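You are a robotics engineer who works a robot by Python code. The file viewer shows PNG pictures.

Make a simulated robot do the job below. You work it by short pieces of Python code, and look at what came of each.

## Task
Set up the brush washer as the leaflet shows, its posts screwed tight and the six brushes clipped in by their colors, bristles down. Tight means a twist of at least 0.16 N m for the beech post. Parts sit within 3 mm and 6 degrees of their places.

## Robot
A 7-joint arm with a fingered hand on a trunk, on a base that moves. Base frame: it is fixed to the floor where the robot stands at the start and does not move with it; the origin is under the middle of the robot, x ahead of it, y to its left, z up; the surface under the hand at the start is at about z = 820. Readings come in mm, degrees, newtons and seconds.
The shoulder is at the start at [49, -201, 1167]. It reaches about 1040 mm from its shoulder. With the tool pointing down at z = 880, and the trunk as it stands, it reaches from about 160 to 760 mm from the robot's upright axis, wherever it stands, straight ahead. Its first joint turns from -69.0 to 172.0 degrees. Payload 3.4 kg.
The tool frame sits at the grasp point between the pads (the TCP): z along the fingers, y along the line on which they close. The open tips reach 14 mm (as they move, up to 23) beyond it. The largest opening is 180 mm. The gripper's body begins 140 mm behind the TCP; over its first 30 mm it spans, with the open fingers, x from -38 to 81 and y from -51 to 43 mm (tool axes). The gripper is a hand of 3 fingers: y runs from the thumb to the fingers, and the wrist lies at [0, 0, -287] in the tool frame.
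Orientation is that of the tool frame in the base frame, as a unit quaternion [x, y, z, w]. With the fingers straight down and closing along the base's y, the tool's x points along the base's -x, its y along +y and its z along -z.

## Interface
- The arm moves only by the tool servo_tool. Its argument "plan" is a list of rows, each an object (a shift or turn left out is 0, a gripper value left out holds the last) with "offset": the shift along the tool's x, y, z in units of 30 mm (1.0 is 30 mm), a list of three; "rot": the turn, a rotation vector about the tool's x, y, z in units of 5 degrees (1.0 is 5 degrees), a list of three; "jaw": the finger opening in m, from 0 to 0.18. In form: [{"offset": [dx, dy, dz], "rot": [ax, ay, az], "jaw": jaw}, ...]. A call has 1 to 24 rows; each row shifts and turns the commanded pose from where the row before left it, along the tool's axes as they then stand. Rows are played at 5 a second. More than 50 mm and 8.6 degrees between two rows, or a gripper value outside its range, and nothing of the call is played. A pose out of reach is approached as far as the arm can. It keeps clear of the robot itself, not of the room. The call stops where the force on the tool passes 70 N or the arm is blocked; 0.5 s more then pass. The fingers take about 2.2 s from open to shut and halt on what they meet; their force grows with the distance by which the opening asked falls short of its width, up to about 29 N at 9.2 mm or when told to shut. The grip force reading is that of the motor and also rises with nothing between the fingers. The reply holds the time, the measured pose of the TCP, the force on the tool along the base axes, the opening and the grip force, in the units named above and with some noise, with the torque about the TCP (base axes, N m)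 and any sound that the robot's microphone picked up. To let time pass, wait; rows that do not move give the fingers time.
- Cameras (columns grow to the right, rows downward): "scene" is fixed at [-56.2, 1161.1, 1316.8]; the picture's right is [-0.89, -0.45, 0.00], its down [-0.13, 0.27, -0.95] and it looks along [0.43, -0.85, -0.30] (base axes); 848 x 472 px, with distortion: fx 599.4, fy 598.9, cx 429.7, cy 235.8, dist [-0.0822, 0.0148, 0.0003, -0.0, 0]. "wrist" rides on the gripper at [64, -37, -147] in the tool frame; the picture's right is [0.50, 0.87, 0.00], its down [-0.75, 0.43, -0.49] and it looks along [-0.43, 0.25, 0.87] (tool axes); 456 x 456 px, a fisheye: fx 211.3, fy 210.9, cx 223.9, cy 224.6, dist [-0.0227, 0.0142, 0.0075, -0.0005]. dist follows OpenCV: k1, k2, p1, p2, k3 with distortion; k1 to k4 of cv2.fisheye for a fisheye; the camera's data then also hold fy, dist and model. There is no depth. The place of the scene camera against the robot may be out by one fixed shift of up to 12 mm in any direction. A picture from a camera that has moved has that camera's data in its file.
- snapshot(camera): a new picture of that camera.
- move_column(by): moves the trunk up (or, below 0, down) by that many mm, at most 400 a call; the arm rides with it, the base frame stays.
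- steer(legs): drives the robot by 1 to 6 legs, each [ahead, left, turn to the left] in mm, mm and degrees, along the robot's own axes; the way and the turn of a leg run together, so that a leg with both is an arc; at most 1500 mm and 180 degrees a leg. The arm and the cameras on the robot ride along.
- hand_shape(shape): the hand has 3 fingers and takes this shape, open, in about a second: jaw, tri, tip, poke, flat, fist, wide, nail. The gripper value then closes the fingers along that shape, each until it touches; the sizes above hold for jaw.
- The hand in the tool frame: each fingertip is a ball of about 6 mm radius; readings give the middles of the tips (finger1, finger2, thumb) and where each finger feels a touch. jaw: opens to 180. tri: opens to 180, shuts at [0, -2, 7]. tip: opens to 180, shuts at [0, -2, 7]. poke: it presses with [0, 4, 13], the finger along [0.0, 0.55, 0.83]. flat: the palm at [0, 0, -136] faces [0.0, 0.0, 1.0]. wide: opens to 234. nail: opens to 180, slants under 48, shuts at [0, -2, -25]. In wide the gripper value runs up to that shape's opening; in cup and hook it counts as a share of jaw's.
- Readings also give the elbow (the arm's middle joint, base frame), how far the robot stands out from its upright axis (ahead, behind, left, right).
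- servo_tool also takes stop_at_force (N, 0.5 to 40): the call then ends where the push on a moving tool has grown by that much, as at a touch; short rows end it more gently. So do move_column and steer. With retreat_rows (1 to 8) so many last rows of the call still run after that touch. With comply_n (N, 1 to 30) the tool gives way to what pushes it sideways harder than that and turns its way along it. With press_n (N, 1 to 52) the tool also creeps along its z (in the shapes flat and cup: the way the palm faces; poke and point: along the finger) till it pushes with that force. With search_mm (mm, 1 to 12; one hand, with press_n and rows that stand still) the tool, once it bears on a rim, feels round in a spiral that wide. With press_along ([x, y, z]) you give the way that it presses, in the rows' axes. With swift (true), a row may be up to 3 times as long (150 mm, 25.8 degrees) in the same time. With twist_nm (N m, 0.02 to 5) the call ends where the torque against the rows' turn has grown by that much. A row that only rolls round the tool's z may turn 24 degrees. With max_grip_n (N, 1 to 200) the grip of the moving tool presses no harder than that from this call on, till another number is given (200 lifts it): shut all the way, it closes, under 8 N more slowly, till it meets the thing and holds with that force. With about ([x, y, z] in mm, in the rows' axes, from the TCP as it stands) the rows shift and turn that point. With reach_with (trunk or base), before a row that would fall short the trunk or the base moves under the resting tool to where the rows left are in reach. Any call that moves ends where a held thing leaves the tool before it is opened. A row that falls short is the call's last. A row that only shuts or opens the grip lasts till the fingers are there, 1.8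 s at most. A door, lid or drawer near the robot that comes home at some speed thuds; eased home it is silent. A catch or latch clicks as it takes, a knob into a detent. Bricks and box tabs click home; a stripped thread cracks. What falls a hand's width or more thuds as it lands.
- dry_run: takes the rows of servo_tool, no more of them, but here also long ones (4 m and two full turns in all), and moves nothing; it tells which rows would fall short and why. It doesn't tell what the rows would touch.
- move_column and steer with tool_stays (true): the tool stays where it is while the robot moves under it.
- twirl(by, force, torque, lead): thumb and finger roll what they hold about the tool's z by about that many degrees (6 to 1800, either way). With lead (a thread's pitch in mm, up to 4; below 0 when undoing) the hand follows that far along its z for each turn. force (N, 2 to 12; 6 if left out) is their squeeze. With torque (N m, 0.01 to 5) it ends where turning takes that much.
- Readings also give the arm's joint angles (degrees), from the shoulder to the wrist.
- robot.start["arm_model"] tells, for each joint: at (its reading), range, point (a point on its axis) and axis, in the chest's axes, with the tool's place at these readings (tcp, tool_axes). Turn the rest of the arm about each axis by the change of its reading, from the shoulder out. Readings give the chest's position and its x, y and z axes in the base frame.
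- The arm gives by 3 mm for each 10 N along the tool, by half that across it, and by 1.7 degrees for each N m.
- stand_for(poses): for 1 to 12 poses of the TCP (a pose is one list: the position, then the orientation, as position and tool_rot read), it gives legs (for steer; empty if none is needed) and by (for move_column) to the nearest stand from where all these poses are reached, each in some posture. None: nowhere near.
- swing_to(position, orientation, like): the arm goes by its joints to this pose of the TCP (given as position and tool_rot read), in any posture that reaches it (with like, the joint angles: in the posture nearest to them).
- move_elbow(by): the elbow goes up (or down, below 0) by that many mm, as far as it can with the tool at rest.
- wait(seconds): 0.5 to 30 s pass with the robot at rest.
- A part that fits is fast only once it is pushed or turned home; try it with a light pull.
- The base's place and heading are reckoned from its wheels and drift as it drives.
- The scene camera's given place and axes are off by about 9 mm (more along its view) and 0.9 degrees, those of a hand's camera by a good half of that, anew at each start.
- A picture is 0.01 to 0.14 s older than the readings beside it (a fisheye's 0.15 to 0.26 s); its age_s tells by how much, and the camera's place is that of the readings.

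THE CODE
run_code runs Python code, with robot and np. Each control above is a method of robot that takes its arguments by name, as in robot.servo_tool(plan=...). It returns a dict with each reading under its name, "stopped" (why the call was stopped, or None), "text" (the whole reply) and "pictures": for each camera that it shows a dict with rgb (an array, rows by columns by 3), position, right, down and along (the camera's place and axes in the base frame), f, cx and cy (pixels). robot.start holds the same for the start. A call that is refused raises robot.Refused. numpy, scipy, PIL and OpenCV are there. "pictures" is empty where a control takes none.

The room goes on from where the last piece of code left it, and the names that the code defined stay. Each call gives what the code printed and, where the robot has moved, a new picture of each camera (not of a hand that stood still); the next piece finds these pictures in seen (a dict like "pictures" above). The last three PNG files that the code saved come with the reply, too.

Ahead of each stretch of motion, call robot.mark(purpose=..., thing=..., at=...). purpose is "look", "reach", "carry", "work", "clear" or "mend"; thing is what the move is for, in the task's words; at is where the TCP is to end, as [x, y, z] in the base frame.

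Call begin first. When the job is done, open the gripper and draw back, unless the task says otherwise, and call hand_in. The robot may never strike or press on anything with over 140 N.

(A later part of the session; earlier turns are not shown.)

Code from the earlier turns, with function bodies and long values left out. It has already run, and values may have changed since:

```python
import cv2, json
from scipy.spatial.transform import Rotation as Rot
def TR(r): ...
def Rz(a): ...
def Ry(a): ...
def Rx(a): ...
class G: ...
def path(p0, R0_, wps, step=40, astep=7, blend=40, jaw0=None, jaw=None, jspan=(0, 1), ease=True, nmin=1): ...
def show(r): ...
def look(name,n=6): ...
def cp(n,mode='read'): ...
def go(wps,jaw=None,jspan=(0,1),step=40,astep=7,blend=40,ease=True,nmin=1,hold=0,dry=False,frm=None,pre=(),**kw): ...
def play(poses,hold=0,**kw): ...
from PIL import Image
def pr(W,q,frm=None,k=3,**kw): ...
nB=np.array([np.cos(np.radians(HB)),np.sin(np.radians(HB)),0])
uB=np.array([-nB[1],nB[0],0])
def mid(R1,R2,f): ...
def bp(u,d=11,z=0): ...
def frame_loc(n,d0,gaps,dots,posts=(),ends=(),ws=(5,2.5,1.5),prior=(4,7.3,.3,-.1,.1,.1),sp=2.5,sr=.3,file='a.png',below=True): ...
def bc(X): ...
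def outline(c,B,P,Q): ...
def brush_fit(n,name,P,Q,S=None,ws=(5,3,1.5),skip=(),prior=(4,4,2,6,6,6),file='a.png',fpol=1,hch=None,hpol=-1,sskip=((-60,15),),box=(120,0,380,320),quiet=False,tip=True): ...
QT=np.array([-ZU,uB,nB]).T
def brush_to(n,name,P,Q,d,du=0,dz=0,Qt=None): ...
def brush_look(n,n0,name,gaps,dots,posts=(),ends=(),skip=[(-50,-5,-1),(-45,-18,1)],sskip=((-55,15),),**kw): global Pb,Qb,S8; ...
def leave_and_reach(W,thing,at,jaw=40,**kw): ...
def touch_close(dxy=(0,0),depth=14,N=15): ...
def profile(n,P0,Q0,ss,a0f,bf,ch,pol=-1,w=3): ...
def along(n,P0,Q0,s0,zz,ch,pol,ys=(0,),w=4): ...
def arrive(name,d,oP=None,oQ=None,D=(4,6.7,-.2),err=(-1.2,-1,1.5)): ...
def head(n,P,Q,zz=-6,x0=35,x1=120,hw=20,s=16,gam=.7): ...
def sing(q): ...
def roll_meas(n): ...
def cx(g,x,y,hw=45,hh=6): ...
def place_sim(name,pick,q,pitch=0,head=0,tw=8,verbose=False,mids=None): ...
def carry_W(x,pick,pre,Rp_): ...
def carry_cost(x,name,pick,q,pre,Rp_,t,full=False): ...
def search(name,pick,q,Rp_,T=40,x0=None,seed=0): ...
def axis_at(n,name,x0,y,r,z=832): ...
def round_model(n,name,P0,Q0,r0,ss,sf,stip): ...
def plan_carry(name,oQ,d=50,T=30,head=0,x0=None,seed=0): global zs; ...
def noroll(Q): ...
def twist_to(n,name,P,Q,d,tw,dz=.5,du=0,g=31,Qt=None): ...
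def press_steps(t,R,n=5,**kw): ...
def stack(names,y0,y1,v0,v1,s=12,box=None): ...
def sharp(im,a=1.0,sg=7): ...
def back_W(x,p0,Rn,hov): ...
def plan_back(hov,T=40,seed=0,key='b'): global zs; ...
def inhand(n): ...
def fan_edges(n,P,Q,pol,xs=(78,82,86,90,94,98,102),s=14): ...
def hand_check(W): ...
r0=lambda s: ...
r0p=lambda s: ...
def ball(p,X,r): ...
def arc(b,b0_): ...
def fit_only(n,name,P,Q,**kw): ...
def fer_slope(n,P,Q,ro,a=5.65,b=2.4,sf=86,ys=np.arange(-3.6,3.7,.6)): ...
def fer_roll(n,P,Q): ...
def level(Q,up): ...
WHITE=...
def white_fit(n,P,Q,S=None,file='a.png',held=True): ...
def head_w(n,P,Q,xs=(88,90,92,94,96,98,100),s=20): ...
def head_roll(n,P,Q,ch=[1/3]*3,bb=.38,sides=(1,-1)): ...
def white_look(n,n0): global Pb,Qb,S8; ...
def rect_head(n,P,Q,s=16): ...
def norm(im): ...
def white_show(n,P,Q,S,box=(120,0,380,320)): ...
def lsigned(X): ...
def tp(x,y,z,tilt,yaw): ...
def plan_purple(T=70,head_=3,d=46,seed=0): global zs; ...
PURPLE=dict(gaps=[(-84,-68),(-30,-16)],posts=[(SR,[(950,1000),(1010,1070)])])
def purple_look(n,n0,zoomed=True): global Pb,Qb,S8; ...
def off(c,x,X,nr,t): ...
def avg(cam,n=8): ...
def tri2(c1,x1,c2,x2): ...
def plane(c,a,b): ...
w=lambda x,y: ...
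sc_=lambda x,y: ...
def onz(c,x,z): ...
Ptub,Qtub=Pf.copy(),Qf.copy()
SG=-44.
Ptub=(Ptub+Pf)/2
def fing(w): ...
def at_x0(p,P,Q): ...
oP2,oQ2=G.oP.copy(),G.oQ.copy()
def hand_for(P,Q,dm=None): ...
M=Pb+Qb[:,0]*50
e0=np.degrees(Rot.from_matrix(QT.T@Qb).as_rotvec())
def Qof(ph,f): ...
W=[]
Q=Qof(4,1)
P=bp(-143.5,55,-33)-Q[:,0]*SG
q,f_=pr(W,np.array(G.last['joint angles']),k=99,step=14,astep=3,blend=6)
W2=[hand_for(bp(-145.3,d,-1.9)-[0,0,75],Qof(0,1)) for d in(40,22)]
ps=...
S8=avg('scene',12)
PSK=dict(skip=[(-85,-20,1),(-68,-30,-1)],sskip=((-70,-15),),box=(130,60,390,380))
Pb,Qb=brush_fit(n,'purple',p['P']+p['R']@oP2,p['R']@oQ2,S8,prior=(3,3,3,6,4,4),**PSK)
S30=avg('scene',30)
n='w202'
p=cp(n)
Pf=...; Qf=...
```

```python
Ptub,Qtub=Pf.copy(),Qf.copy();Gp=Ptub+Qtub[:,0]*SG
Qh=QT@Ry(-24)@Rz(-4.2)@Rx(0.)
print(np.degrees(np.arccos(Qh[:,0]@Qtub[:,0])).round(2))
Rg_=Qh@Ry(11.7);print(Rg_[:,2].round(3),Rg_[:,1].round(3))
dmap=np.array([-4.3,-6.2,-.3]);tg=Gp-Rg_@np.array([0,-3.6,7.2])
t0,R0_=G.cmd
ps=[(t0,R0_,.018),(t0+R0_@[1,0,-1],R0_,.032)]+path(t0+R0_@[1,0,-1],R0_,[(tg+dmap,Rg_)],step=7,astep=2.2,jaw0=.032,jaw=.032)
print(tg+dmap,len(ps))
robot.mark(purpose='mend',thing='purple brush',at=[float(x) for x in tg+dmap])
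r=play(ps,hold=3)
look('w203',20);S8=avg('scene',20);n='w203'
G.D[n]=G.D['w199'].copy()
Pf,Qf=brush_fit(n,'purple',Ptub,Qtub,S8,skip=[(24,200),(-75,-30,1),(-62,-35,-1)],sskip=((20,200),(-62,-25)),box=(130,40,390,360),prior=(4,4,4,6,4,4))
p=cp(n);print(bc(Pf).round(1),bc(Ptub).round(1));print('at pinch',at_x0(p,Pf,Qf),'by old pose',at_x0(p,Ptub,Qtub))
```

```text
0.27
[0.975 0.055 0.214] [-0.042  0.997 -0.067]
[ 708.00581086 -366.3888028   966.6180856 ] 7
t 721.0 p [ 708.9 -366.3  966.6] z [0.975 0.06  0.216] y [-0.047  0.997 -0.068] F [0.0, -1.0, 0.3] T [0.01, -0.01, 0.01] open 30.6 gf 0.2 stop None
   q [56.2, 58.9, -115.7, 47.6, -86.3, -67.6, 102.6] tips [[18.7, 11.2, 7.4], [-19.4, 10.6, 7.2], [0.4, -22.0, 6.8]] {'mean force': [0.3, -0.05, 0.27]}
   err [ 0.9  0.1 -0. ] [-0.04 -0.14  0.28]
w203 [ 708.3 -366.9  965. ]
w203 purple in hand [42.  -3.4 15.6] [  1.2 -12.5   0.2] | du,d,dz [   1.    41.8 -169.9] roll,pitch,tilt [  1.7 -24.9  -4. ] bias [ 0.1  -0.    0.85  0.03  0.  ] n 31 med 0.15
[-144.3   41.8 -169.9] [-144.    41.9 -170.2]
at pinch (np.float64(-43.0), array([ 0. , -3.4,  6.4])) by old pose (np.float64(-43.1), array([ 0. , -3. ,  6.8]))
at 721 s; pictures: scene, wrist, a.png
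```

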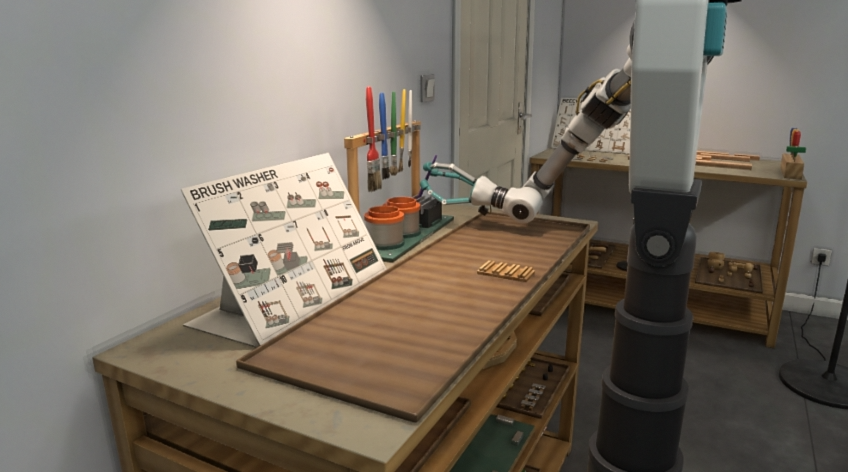

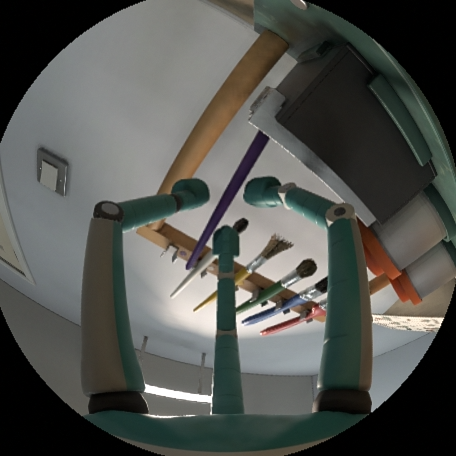

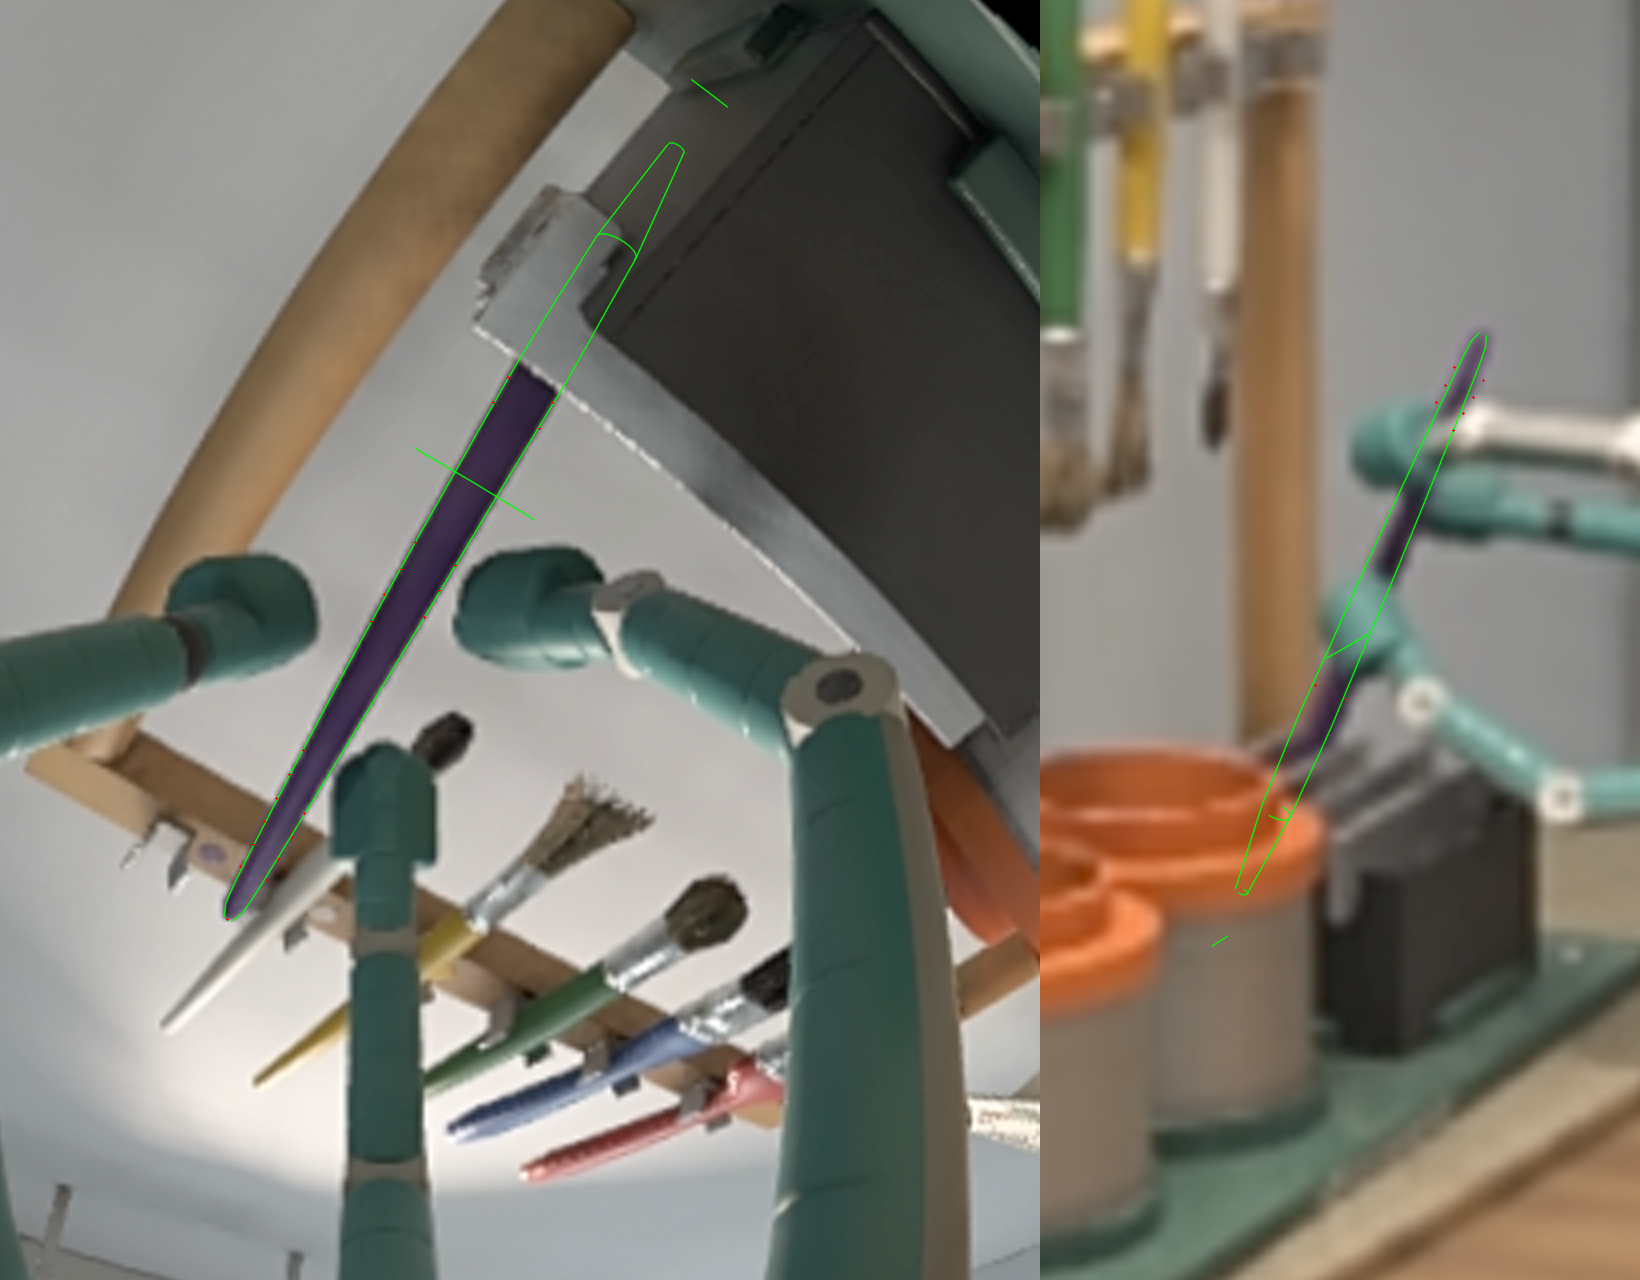

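```python
t0,R0_=G.cmd;t=t0+R0_@[0,0,-.8]
robot.mark(purpose='mend',thing='purple brush',at=[float(x) for x in t])
r=play([(t,R0_,.02),(t,R0_,0.)],hold=3,max_grip_n=5)
def touches(k=4):
    o=[];F=[]
    for i in range(k):
        r_=robot.wait(seconds=.5);T=r_.get('touch');G.last=r_
        if r_.get('heard'): print('HEARD',r_['heard'])
        if T and all(x for x in T): o.append(np.array(T)-np.array(r_['fingertips']))
        F.append(r_['mean force'])
    print('tips',r_['fingertips'],'open',r_['opening'],'gf',r_['gripper_force'],'F',np.mean(F,0).round(2))
    print('touch - tip',np.mean(o,0).round(1).tolist() if o else T,'mean dz',np.array(o)[:,:,2].mean().round(2) if o else None,len(o))
touches(3)
look('w204',12);S8=avg('scene',12);n='w204';G.D[n]=G.D['w199'].copy()
Pb,Qb=brush_fit(n,'purple',Pf,Qf,S8,skip=[(24,200),(-85,-20,1),(-68,-30,-1)],sskip=((20,200),(-70,-15)),box=(130,40,390,360),prior=(3,3,3,6,4,4))
p=cp(n);print(bc(Pb).round(1),'at pinch',at_x0(p,Pb,Qb))
```

```text
t 723.3 p [ 708.9 -366.4  966.5] z [0.974 0.055 0.218] y [-0.041  0.997 -0.067] F [0.3, 0.8, 0.9] T [-0.02, 0.0, -0.01] open 9.3 gf 5.0 stop None
   q [56.2, 58.9, -115.7, 47.6, -86.3, -67.6, 102.6] tips [[3.6, 4.3, 6.9], [-5.2, 4.4, 5.7], [0.1, -13.4, 7.1]] {'mean force': [-0.08, -0.12, 0.28], 'touch': [[2.7, 0.7, 6.7], None, [0.0, -8.8, 6.6]]}
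   err [1.7 0.  0.1] [-0.   -0.24 -0.03]
tips [[3.6, 4.3, 6.9], [-5.2, 4.4, 5.7], [0.1, -13.4, 7.1]] open 9.3 gf 4.8 F [ 0.02 -0.12 -0.27]
touch - tip [[2.3, 0.8, 6.8], None, [-0.6, -8.9, 6.9]] mean dz None 0
w204 [ 708.2 -367.   965. ]
w204 purple in hand [41.  -4.3 16.2] [  1.  -12.8   0.3] | du,d,dz [   0.    41.7 -168.8] roll,pitch,tilt [  1.7 -25.3  -3.9] bias [-0.08 -0.    1.28  0.05  0.  ] n 26 med 0.12
[-145.3   41.7 -168.8] at pinch (np.float64(-42.1), array([ 0. , -4.4,  6.8]))
at 725 s; pictures: scene, wrist, a.png
```

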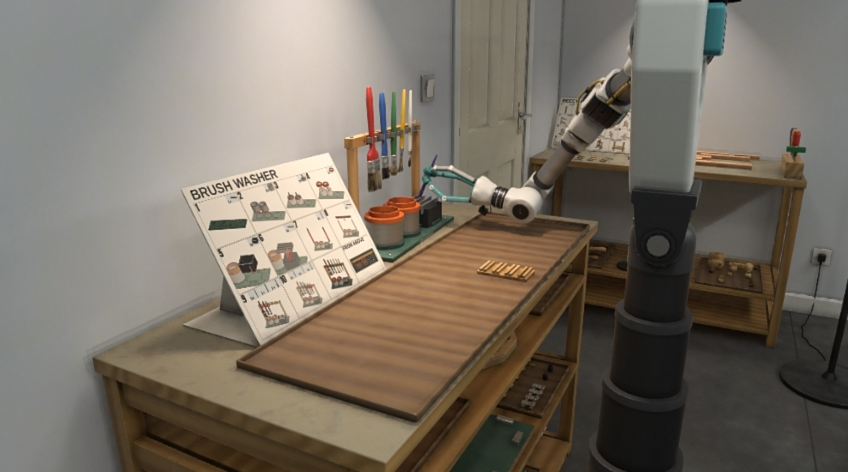

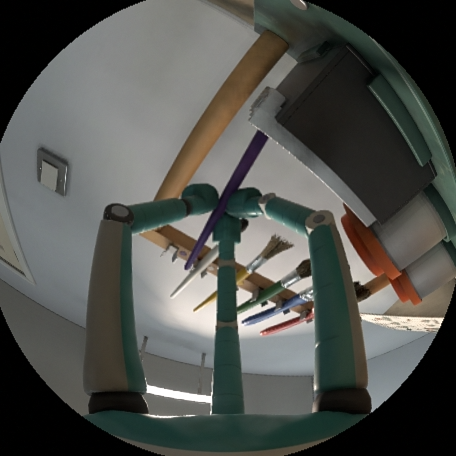

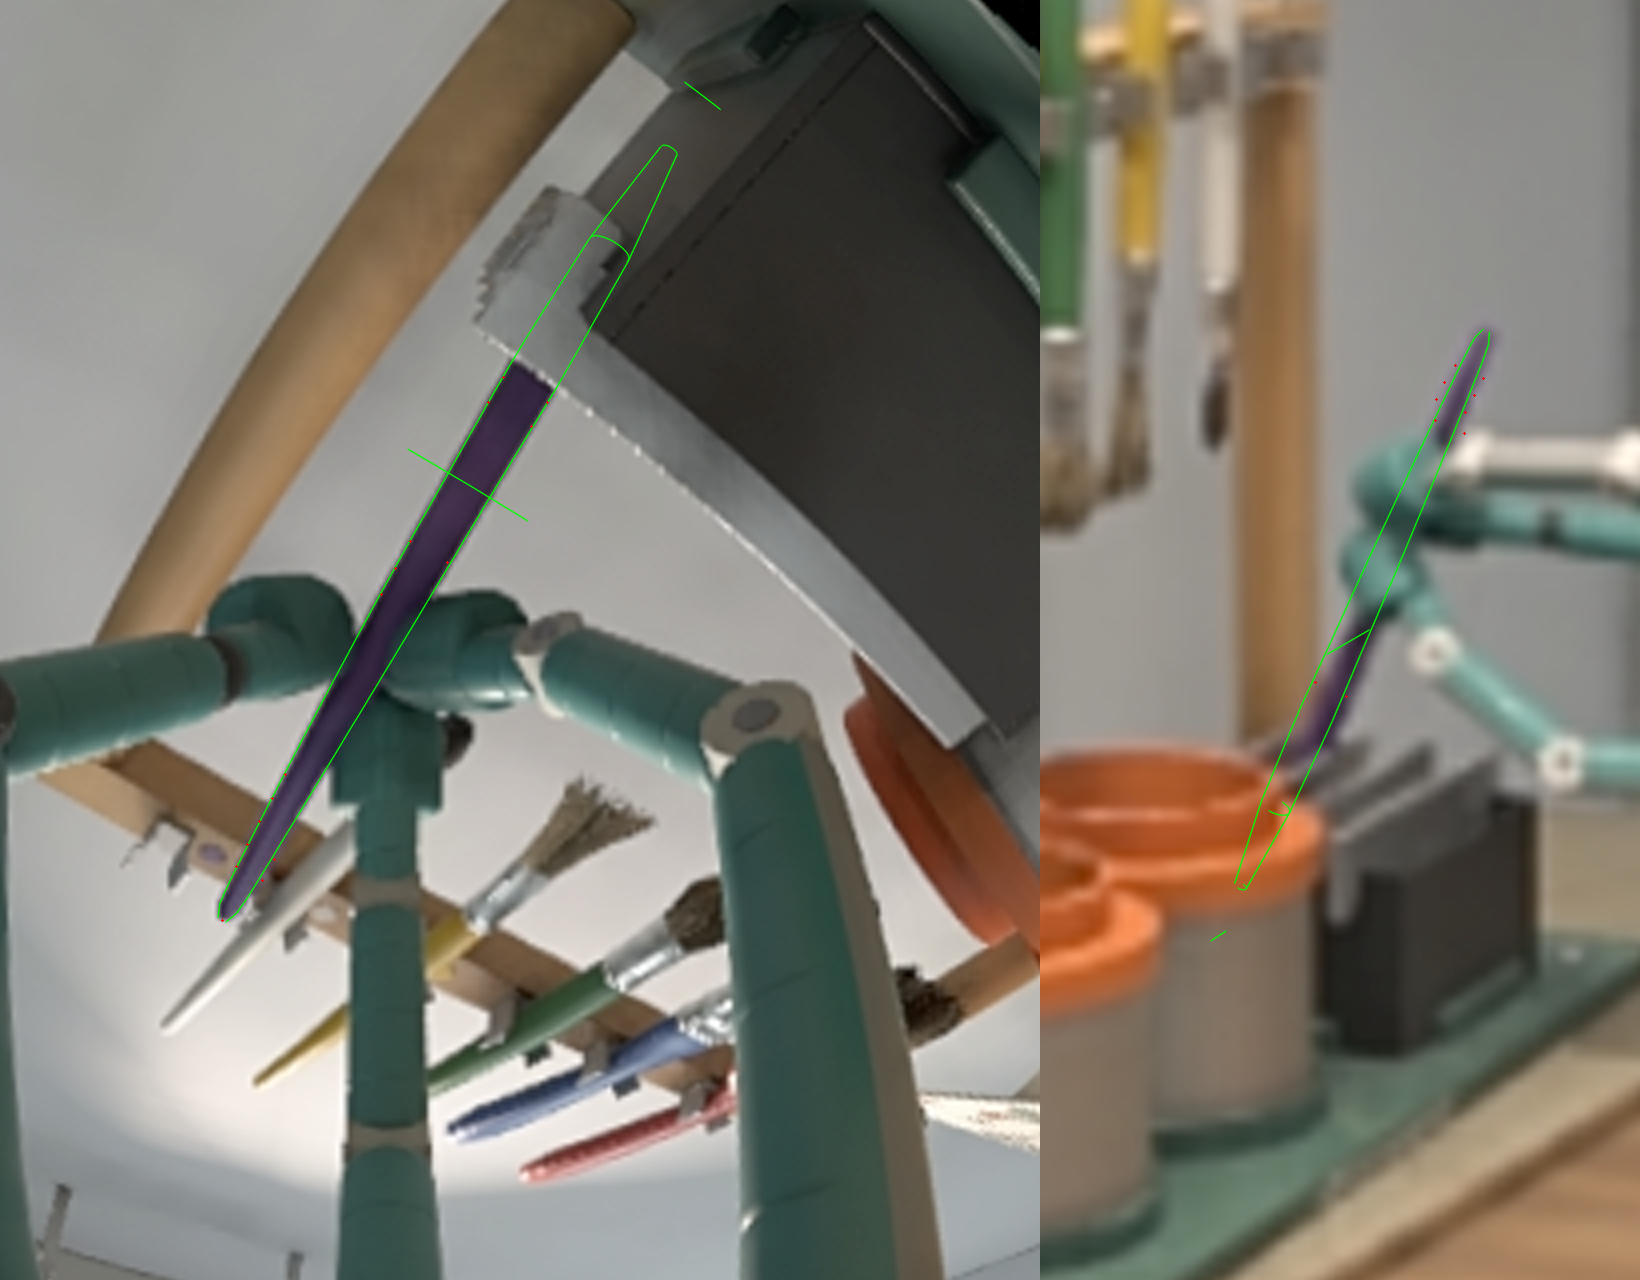

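```python
t0,R0_=G.cmd
r=play([(t0,R0_,0.)],hold=3,max_grip_n=10)
touches(3)
look('w205',12);S8=avg('scene',12);n='w205';G.D[n]=G.D['w199'].copy()
Pb,Qb=brush_fit(n,'purple',Pb,Qb,S8,skip=[(24,200),(-85,-20,1),(-68,-30,-1)],sskip=((20,200),(-70,-15)),box=(130,40,390,360),prior=(3,3,3,6,4,4))
p=cp(n);print(bc(Pb).round(1),'at pinch',at_x0(p,Pb,Qb))
Image.fromarray(np.concatenate([cv2.resize(G.pics[n_]['rgb'][150:280,175:275],None,fx=5.2,fy=5.2,interpolation=cv2.INTER_CUBIC) for n_ in('w200','w204','w205')],1)).save('b.png')
```

```text
t 725.7 p [ 708.9 -366.4  966.5] z [0.974 0.06  0.217] y [-0.047  0.997 -0.068] F [0.4, -0.5, -0.1] T [0.0, -0.02, -0.01] open 9.3 gf 9.7 stop None
   q [56.2, 58.9, -115.7, 47.6, -86.3, -67.6, 102.5] tips [[3.4, 2.8, 7.3], [-4.7, 4.4, 6.4], [-0.2, -13.2, 6.2]] {'mean force': [0.39, -0.34, -0.22], 'touch': [[1.4, 0.6, 6.1], None, [-0.2, -9.0, 6.0]]}
   err [1.7 0.  0.1] [-0.04 -0.23  0.29]
tips [[3.4, 2.8, 7.3], [-4.7, 4.4, 6.4], [-0.2, -13.2, 6.2]] open 9.3 gf 10.1 F [0.02 0.04 0.07]
touch - tip [[0.7, 2.0, 7.0], None, [-0.1, -8.9, 6.7]] mean dz None 0
w205 [ 708.3 -367.   965. ]
w205 purple in hand [41.4 -4.4 14.7] [  1.1 -12.1  -0.1] | du,d,dz [  -0.1   42.9 -169.6] roll,pitch,tilt [  1.8 -24.5  -4.3] bias [ 0.06  0.    1.48 -0.45  0.  ] n 26 med 0.14
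[-145.4   42.9 -169.6] at pinch (np.float64(-42.4), array([ 0. , -4.3,  5.8]))
at 727 s; pictures: scene, wrist, a.png, b.png
```

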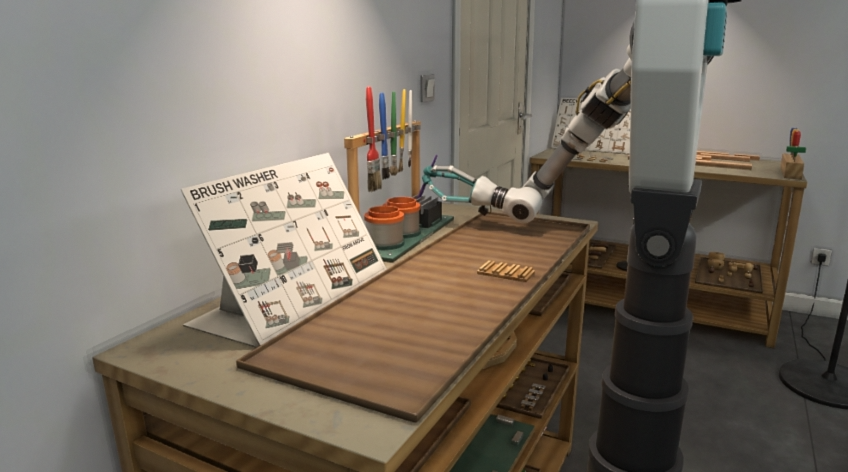

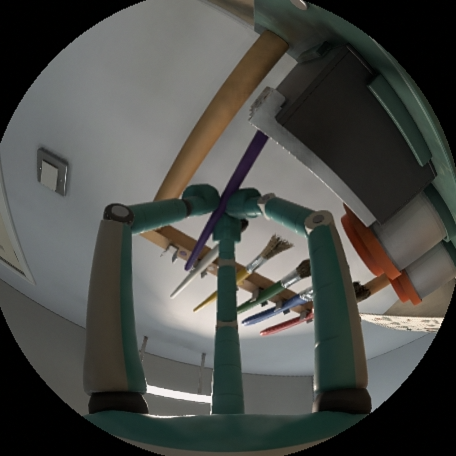

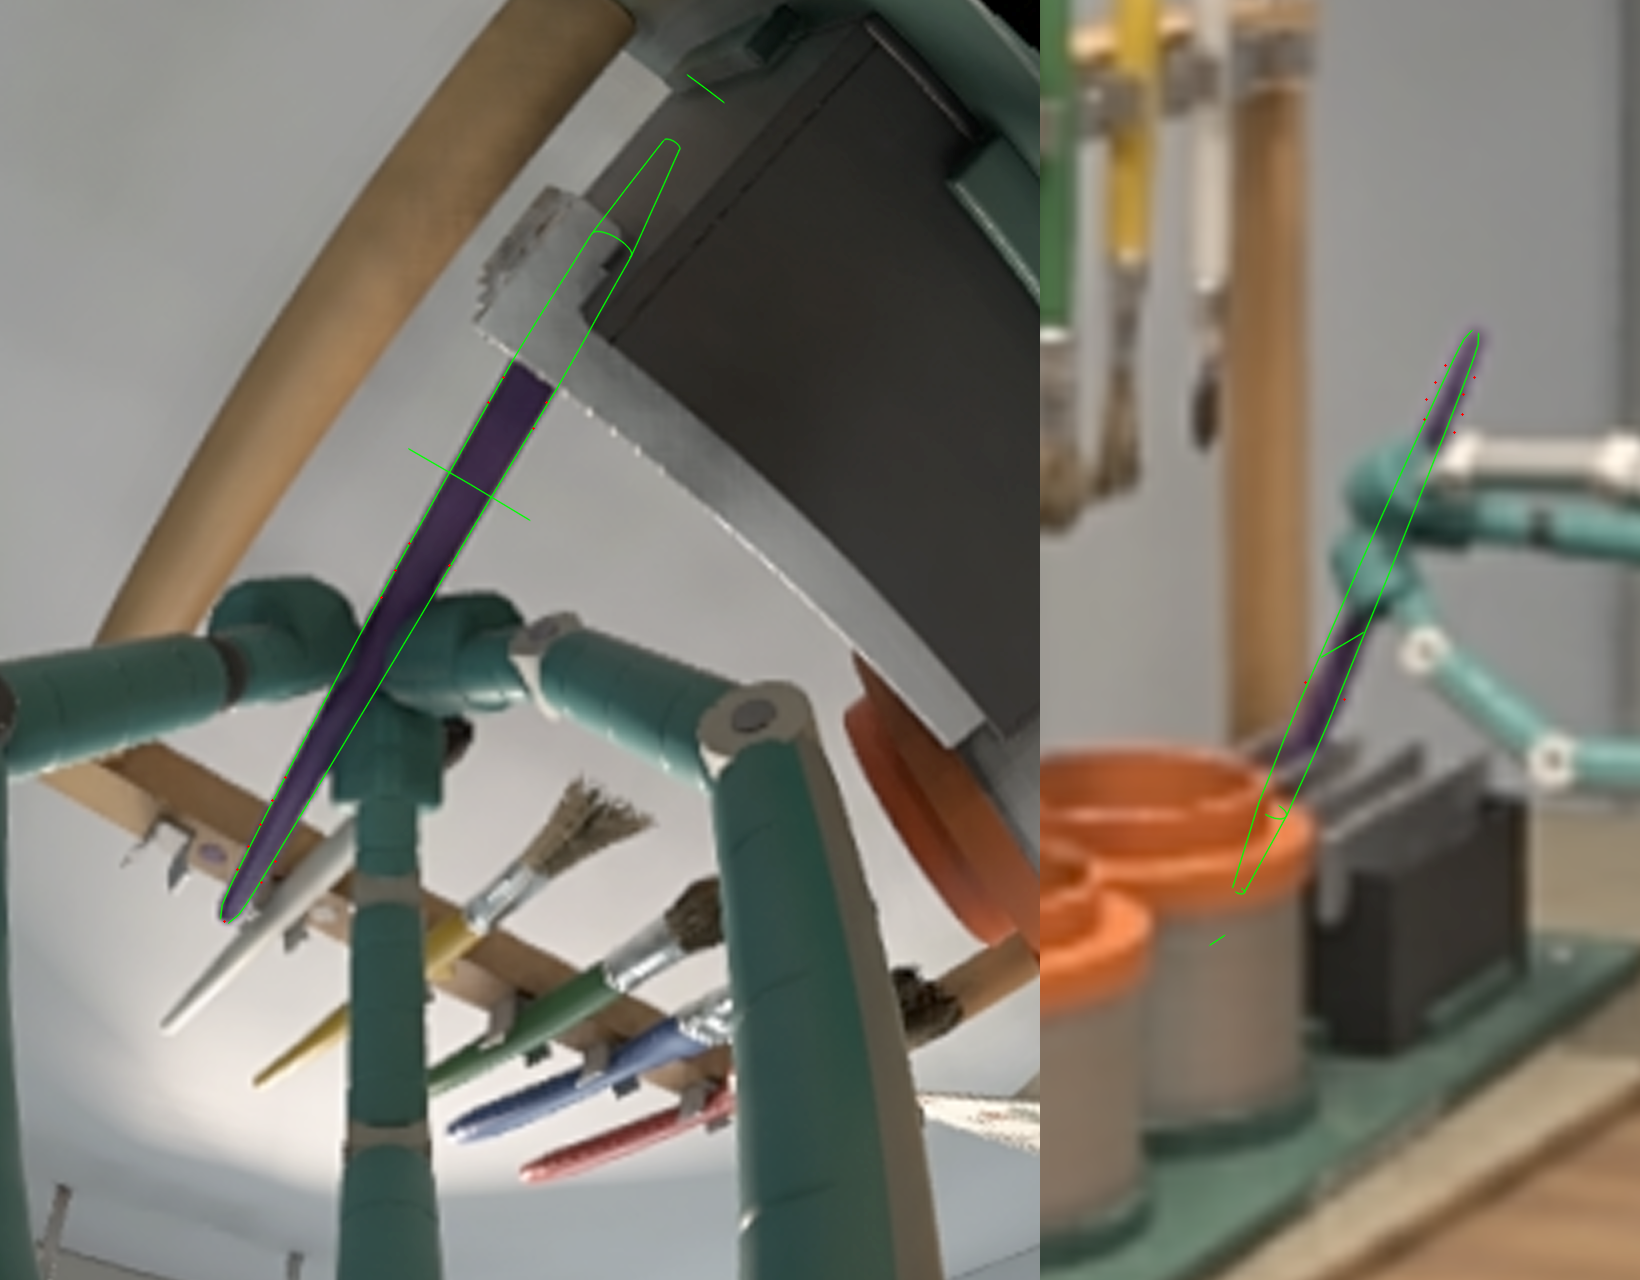

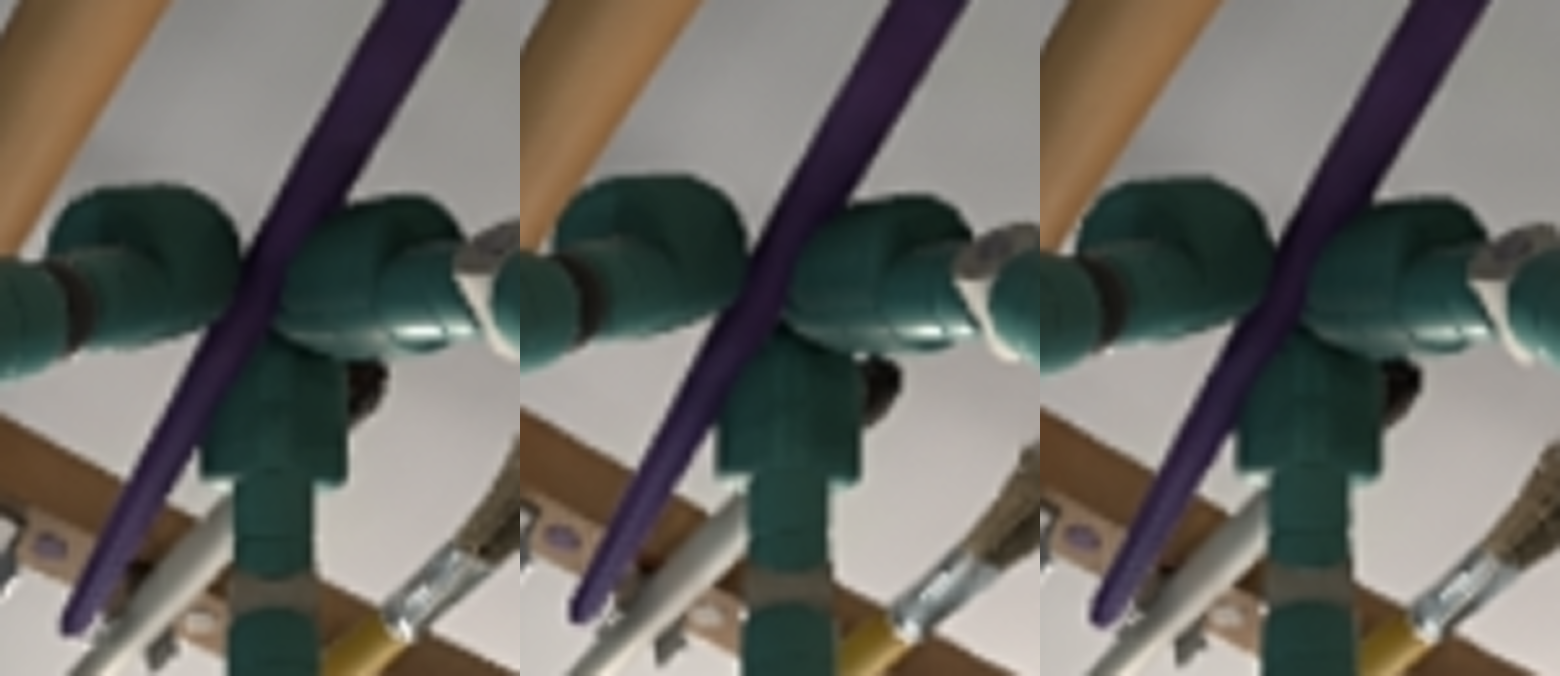

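```python
p=cp('w205');dmap=G.cmd[0]-p['P'];dRm=G.cmd[1]@p['R'].T;print(dmap.round(1))
oP2=np.array([41.7,-4.3,15.4]);oQ2=Rot.from_rotvec(np.radians([1.1,-12.4,.1])).as_matrix()
Pb,Qb=p['P']+p['R']@oP2,p['R']@oQ2;e0=np.degrees(Rot.from_matrix(QT.T@Qb).as_rotvec());print(e0,bc(Pb+Qb[:,0]*50).round(1))
M0=Pb+Qb[:,0]*50;Q0_=Qb.copy()
def Qof(ph,f):
    # lean ph toward me; f takes the sideways lean out
    return Rot.from_rotvec(nB*np.radians(sl*f)).as_matrix()@Rot.from_rotvec(uB*np.radians(ph0-ph)).as_matrix()@Q0_
ph0=np.degrees(np.arctan2(Q0_[:,0]@nB,-Q0_[2,0]));sl=np.degrees(np.arcsin(-Q0_[:,0]@uB));print(ph0,sl,Qof(0,1)[:,0].round(3))
dM=np.array([-4.3,-6.2,-.3])
def stage(lam,ph,f,dd,k=1):
    Q=Qof(ph,f);Mm=M0-nB*(dd-bc(M0)[1]);P=Mm-Q[:,0]*(50+lam);return hand_for(P,Q,dmap+(dM-dmap)*k)+(None,),P,Q
ps=[]
for a in((1.5,22.5,0,bc(M0)[1]+.6,.2),(4,19.5,0,22.9,.5),(8,16.5,.05,23.3,.8),(15,14.5,.15,23.5),(25,13.5,.3,23.5),(36,12.7,.45,23.5),(45,12.2,.55,23.5)):
    h,P,Q=stage(*a);ps.append(h);print(a[:2],'grip',bc(P+Q[:,0]*-42.5).round(),'tip',bc(P+Q[:,0]*103.3).round(),h[0].round(1))
assert abs(Qof(0,1)[2,0])>.9995
robot.mark(purpose='mend',thing='purple brush',at=[float(x) for x in ps[-1][0]])
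r=play(ps,hold=2,stop_at_force=5)
look('w206',12);S8=avg('scene',12);n='w206'
frame_loc(n,G.D['w201'],[(-190,-168),(-24,-16)],[],posts=PURPLE['posts'],ends=(),file=None,sp=1.2);p=cp(n)
Pb,Qb=brush_fit(n,'purple',p['P']+p['R']@oP2,p['R']@oQ2,S8,prior=(3,3,3,6,4,4),**PSK)
print('at pinch',at_x0(p,Pb,Qb))
```

```text
[-5.8 -5.5  0.3]
[  1.7379906  -24.81741479  -4.13443467] [-149.1   21.2 -214.9]
24.7992612598702 4.376838641113403 [-0. -0. -1.]
(1.5, 22.5) grip [-142.   58. -128.] tip [-153.    2. -263.] [ 709.7 -366.3  969.4]
(4, 19.5) grip [-142.   55. -124.] tip [-153.    6. -261.] [ 712.7 -366.1  973.7]
(8, 16.5) grip [-142.   52. -119.] tip [-152.   10. -258.] [ 716.4 -366.2  979.2]
(15, 14.5) grip [-142.   50. -111.] tip [-152.   14. -252.] [ 718.1 -366.5  987.1]
(25, 13.5) grip [-143.   51. -101.] tip [-151.   17. -242.] [ 717.6 -367.2  997.5]
(36, 12.7) grip [-144.   52.  -90.] tip [-150.   20. -232.] [ 716.9 -368.1 1008.8]
(45, 12.2) grip [-144.   52.  -81.] tip [-149.   22. -223.] [ 716.1 -368.8 1018. ]
t 730.0 p [ 715.5 -368.8 1017.1] z [ 0.998  0.057 -0.001] y [-0.057  0.998 -0.031] F [0.2, 0.2, -1.0] T [0.01, 0.0, 0.01] open 9.3 gf 10.2 stop None
   q [72.0, 72.4, -116.9, 67.8, -93.5, -44.3, 100.5] tips [[2.5, 3.9, 6.1], [-5.3, 2.7, 6.9], [-0.2, -13.2, 6.2]] {'mean force': [-0.12, -0.16, -0.04], 'touch': [[0.7, 1.5, 6.5], None, [0.1, -8.7, 6.3]]}
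   err [-0.6 -0.  -0.9] [-0.1  -0.25 -0.08]
w206 [ 715.3 -368.  1016.1]
w206 D [ 4.25  6.58  0.1  -0.16  0.12  0.05  0.03  0.07] 6 18 0 med 0.09 dots []
w206 purple in hand [44.8 -3.3 14.1] [  1.  -11.7   1.5] | du,d,dz [   0.8   45.4 -126.8] roll,pitch,tilt [  1.5 -11.5  -0.5] bias [-0.01 -0.    0.56  1.    0.  ] n 47 med 0.1
at pinch (np.float64(-45.8), array([ 0. , -4.4,  4.8]))
at 730 s; pictures: scene, wrist, a.png
```

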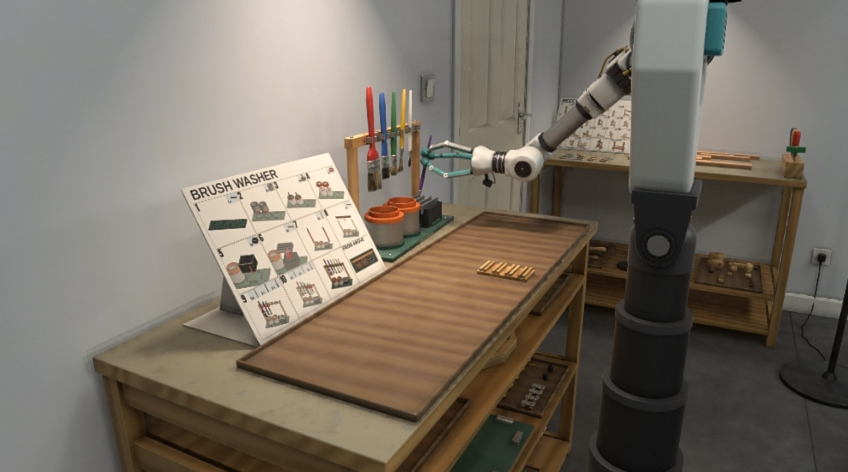

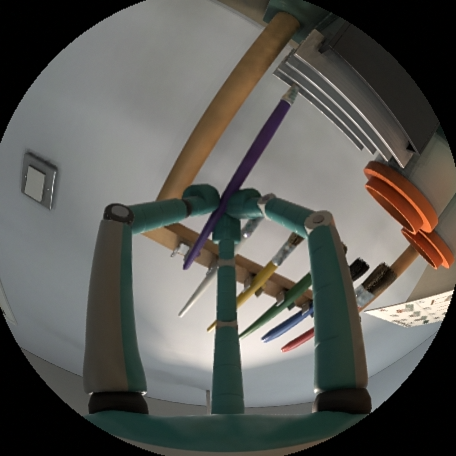

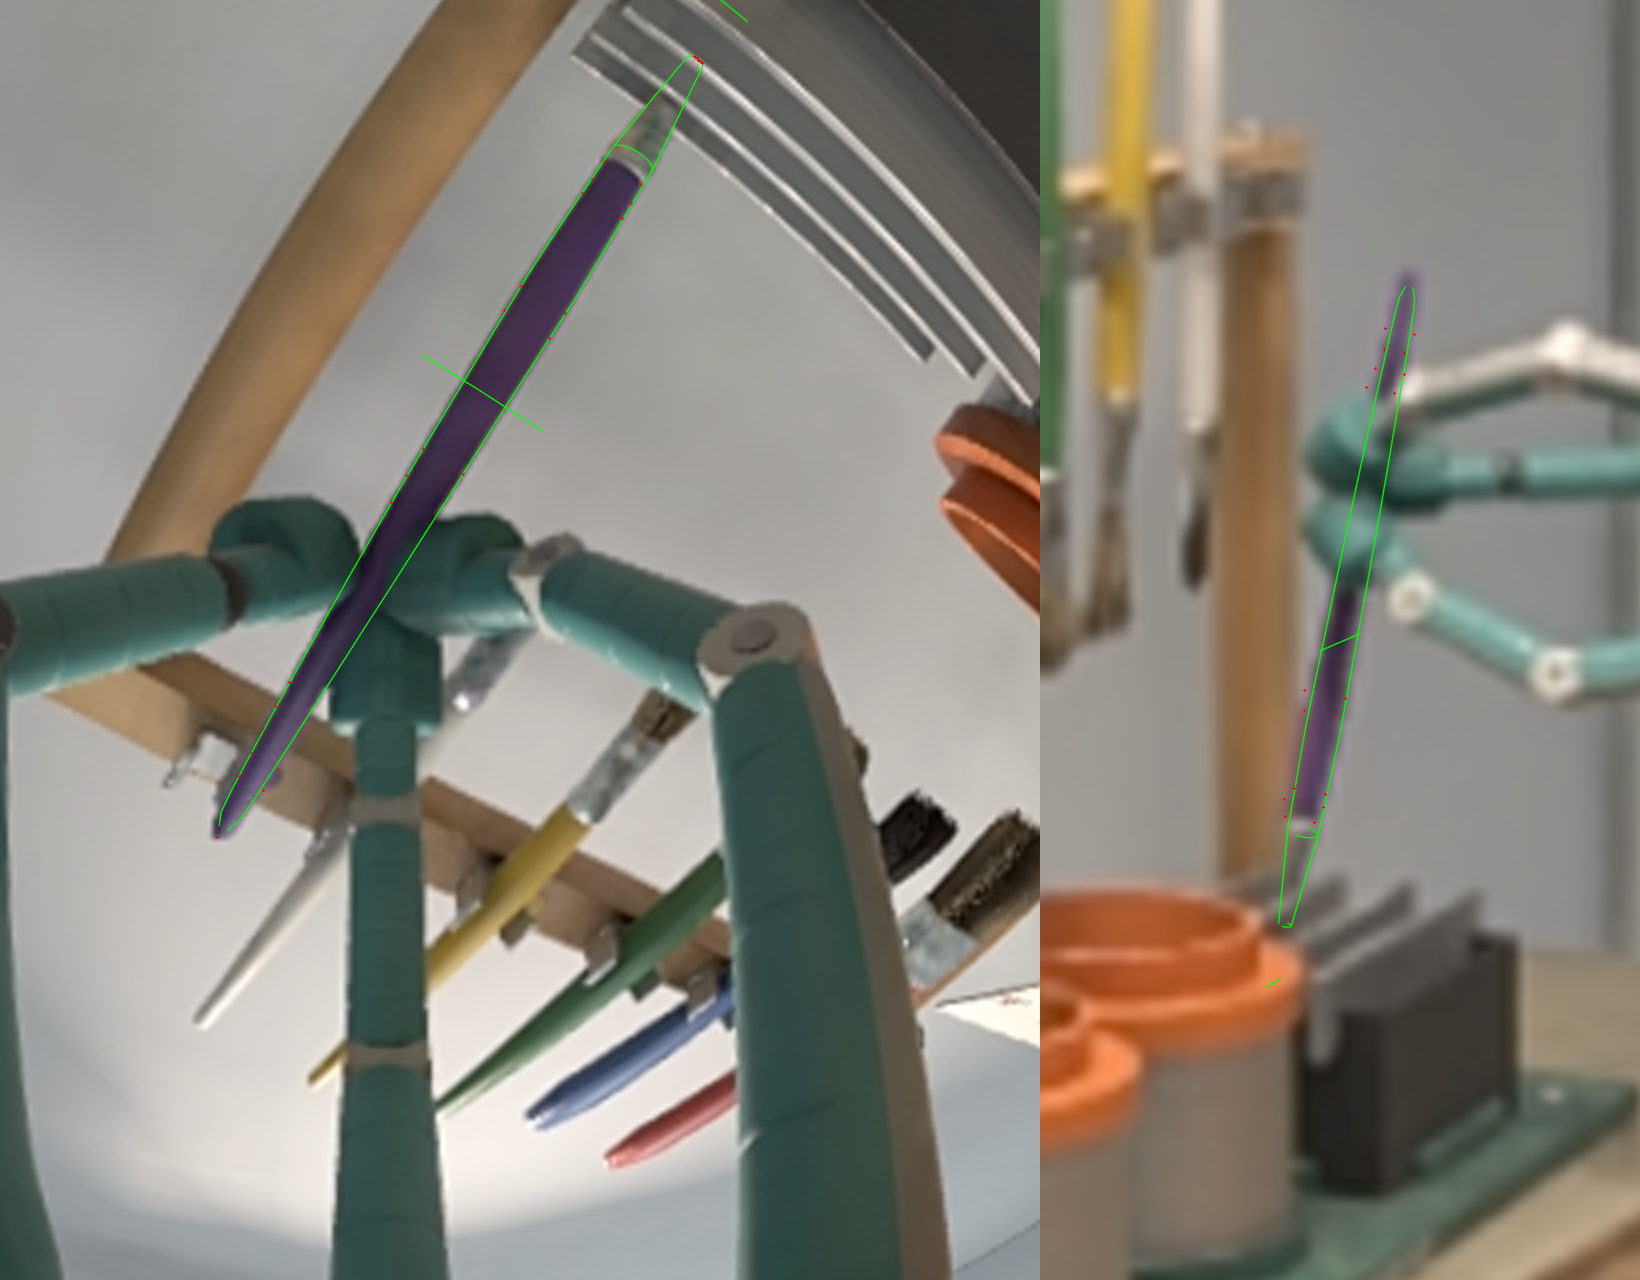

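```python
p=cp('w206');dmap=(G.cmd[0]-p['P']+dM)/2;dRm=G.cmd[1]@p['R'].T
oP2=np.array([41.6,-3.4,14.5]);oQ2=Rot.from_rotvec(np.radians([1.,-11.9,1.4])).as_matrix()
Pb,Qb=p['P']+p['R']@oP2,p['R']@oQ2;print(bc(Pb+Qb[:,0]*103.3).round(1),bc(Pb-Qb[:,0]*42.5).round(1))
W=[]
for u,d,z,ph,ro in((-144.8,54,-57,10.5,1),(-145.2,55,-42,6,.3),(-145.3,55,-34.4,0,0)):
    Q=QT@Ry(-ph)@Rx(ro);P=bp(u,d,z)+Q[:,0]*42.5;W.append(hand_for(P,Q));print('tip',bc(P+Q[:,0]*103.3).round(),W[-1][0].round(1),W[-1][1][:,2].round(3))
q,f_=pr(W,np.array(G.last['joint angles']),k=99,step=11,astep=2.8,blend=6)
robot.mark(purpose='mend',thing='purple brush',at=[float(x) for x in W[-1][0]+[0,0,75]])
r=go(W,step=11,astep=2.8,blend=6)
if not r['stopped']:
    r=robot.move_column(by=75);show(r);print(r['text'][:200]);G.cmd=(G.cmd[0]+[0,0,75],G.cmd[1]);pm,Rm=TR(r);print('err',(pm-G.cmd[0]).round(1),np.degrees(Rot.from_matrix(Rm@G.cmd[1].T).as_rotvec()).round(2))
look('w207',16);S8=avg('scene',16);n='w207'
print(WHITE)
frame_loc(n,G.D['w206'],[(-190,-165),(-126,-118),(-80,-68),(-28,-16)],[],posts=WHITE['posts'],ends=WHITE['ends'],file=None,sp=1.5);p=cp(n)
PSK=dict(skip=[(-85,-20,1),(-68,-30,-1),(-14,14)],sskip=((-70,15),),box=(130,20,390,340))
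Pb,Qb=brush_fit(n,'purple',p['P']+p['R']@oP2,p['R']@oQ2,S8,prior=(2,2,1.5,6,3,3),**PSK)
print('at pinch',at_x0(p,Pb,Qb))
```

```text
[-145.8   24.1 -224.7] [-143.9   53.6  -82. ]
tip [-145.   27. -200.] [ 715.5 -369.6 1042.3] [ 0.997  0.069 -0.026]
tip [-145.   40. -187.] [ 714.5 -370.1 1057.8] [ 0.991  0.081 -0.104]
tip [-145.   55. -180.] [ 714.5 -370.2 1066. ] [ 0.974  0.085 -0.208]
   [ 716. -369. 1023.] [  73.   72. -117.   67.  -95.  -43.  103.]
   [ 715. -370. 1066.] [  92.   80. -120.   77. -117.  -18.  120.]
8 err 0.26 margin [78. 67. 27. 65. 47. 71. 52.] max step [4. 2. 1. 2. 4. 5. 4.]
t 733.1 p [ 715.  -371.4 1067.5] z [ 0.975  0.087 -0.205] y [-0.093  0.996 -0.019] F [-0.2, -0.3, -0.1] T [0.01, -0.02, 0.01] open 9.4 gf 10.3 stop None
   q [90.6, 81.0, -117.3, 78.2, -116.6, -17.1, 118.0] tips [[3.4, 3.6, 6.2], [-5.3, 2.7, 6.9], [-0.2, -13.2, 6.2]] {'touch': [[0.9, 1.0, 5.9], None, [-0.3, -9.3, 5.9]]}
   err [ 0.5 -1.2  1.5] [-0.04 -0.17  0.1 ]
t 734.6 p [ 714.9 -371.8 1139.9] z [ 0.974  0.09  -0.208] y [-0.096  0.995 -0.018] F [-0.4, 0.3, -0.7] T [0.01, -0.01, -0.03] open 9.4 gf 10.1 stop None
   q [73.9, 81.9, -96.9, 79.1, -124.8, -13.5, 123.0] tips [[3.4, 3.6, 6.2], [-5.3, 2.7, 6.9], [-0.2, -13.2, 6.2]] {'touch': [[0.6, 1.2, 5.9], None, [0.1, -9.0, 5.7]]}
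time_s: 734.6
position: [714.9, -371.8, 1139.9]
tool_rot: [-0.043, 0.776, 0.023, 0.629]
force: [-0.4, 0.3, -0.7]
wrist_torque: [0.01, -0.01, -0.03]
opening: 9.4
gripper_force: 10.1
shape: jaw
fingerti
err [ 0.4 -1.6 -1.1] [-0.03 -0.    0.26]
w207 [ 715.1 -368.8 1138.2]
{'gaps': [(-180, -170), (-124, -118), (-30, -18), (28, 38), (92, 104)], 'dots': ['purple', 'yellow'], 'posts': [(array([ 782.2, -403.4]), [(1010, 1075)])], 'ends': (-1,), 'skip': [(-56, -14, -1), (-62, -8, 1)]}
w207 D [ 3.87  6.51  0.86 -0.09  0.07  0.1  -0.23  0.16] 12 12 0 med 0.13 dots []
w207 purple in hand [41.5 -3.2 13.9] [  0.8 -12.    1.4] | du,d,dz [-0.  55.2 -2.3] roll,pitch,tilt [-0.4  0.1  0.2] bias [ 0.01  0.   -0.34  1.13  0.  ] n 50 med 0.11
at pinch (np.float64(-42.4), array([ 0. , -4.2,  5.1]))
at 735 s; pictures: scene, wrist, a.png
```

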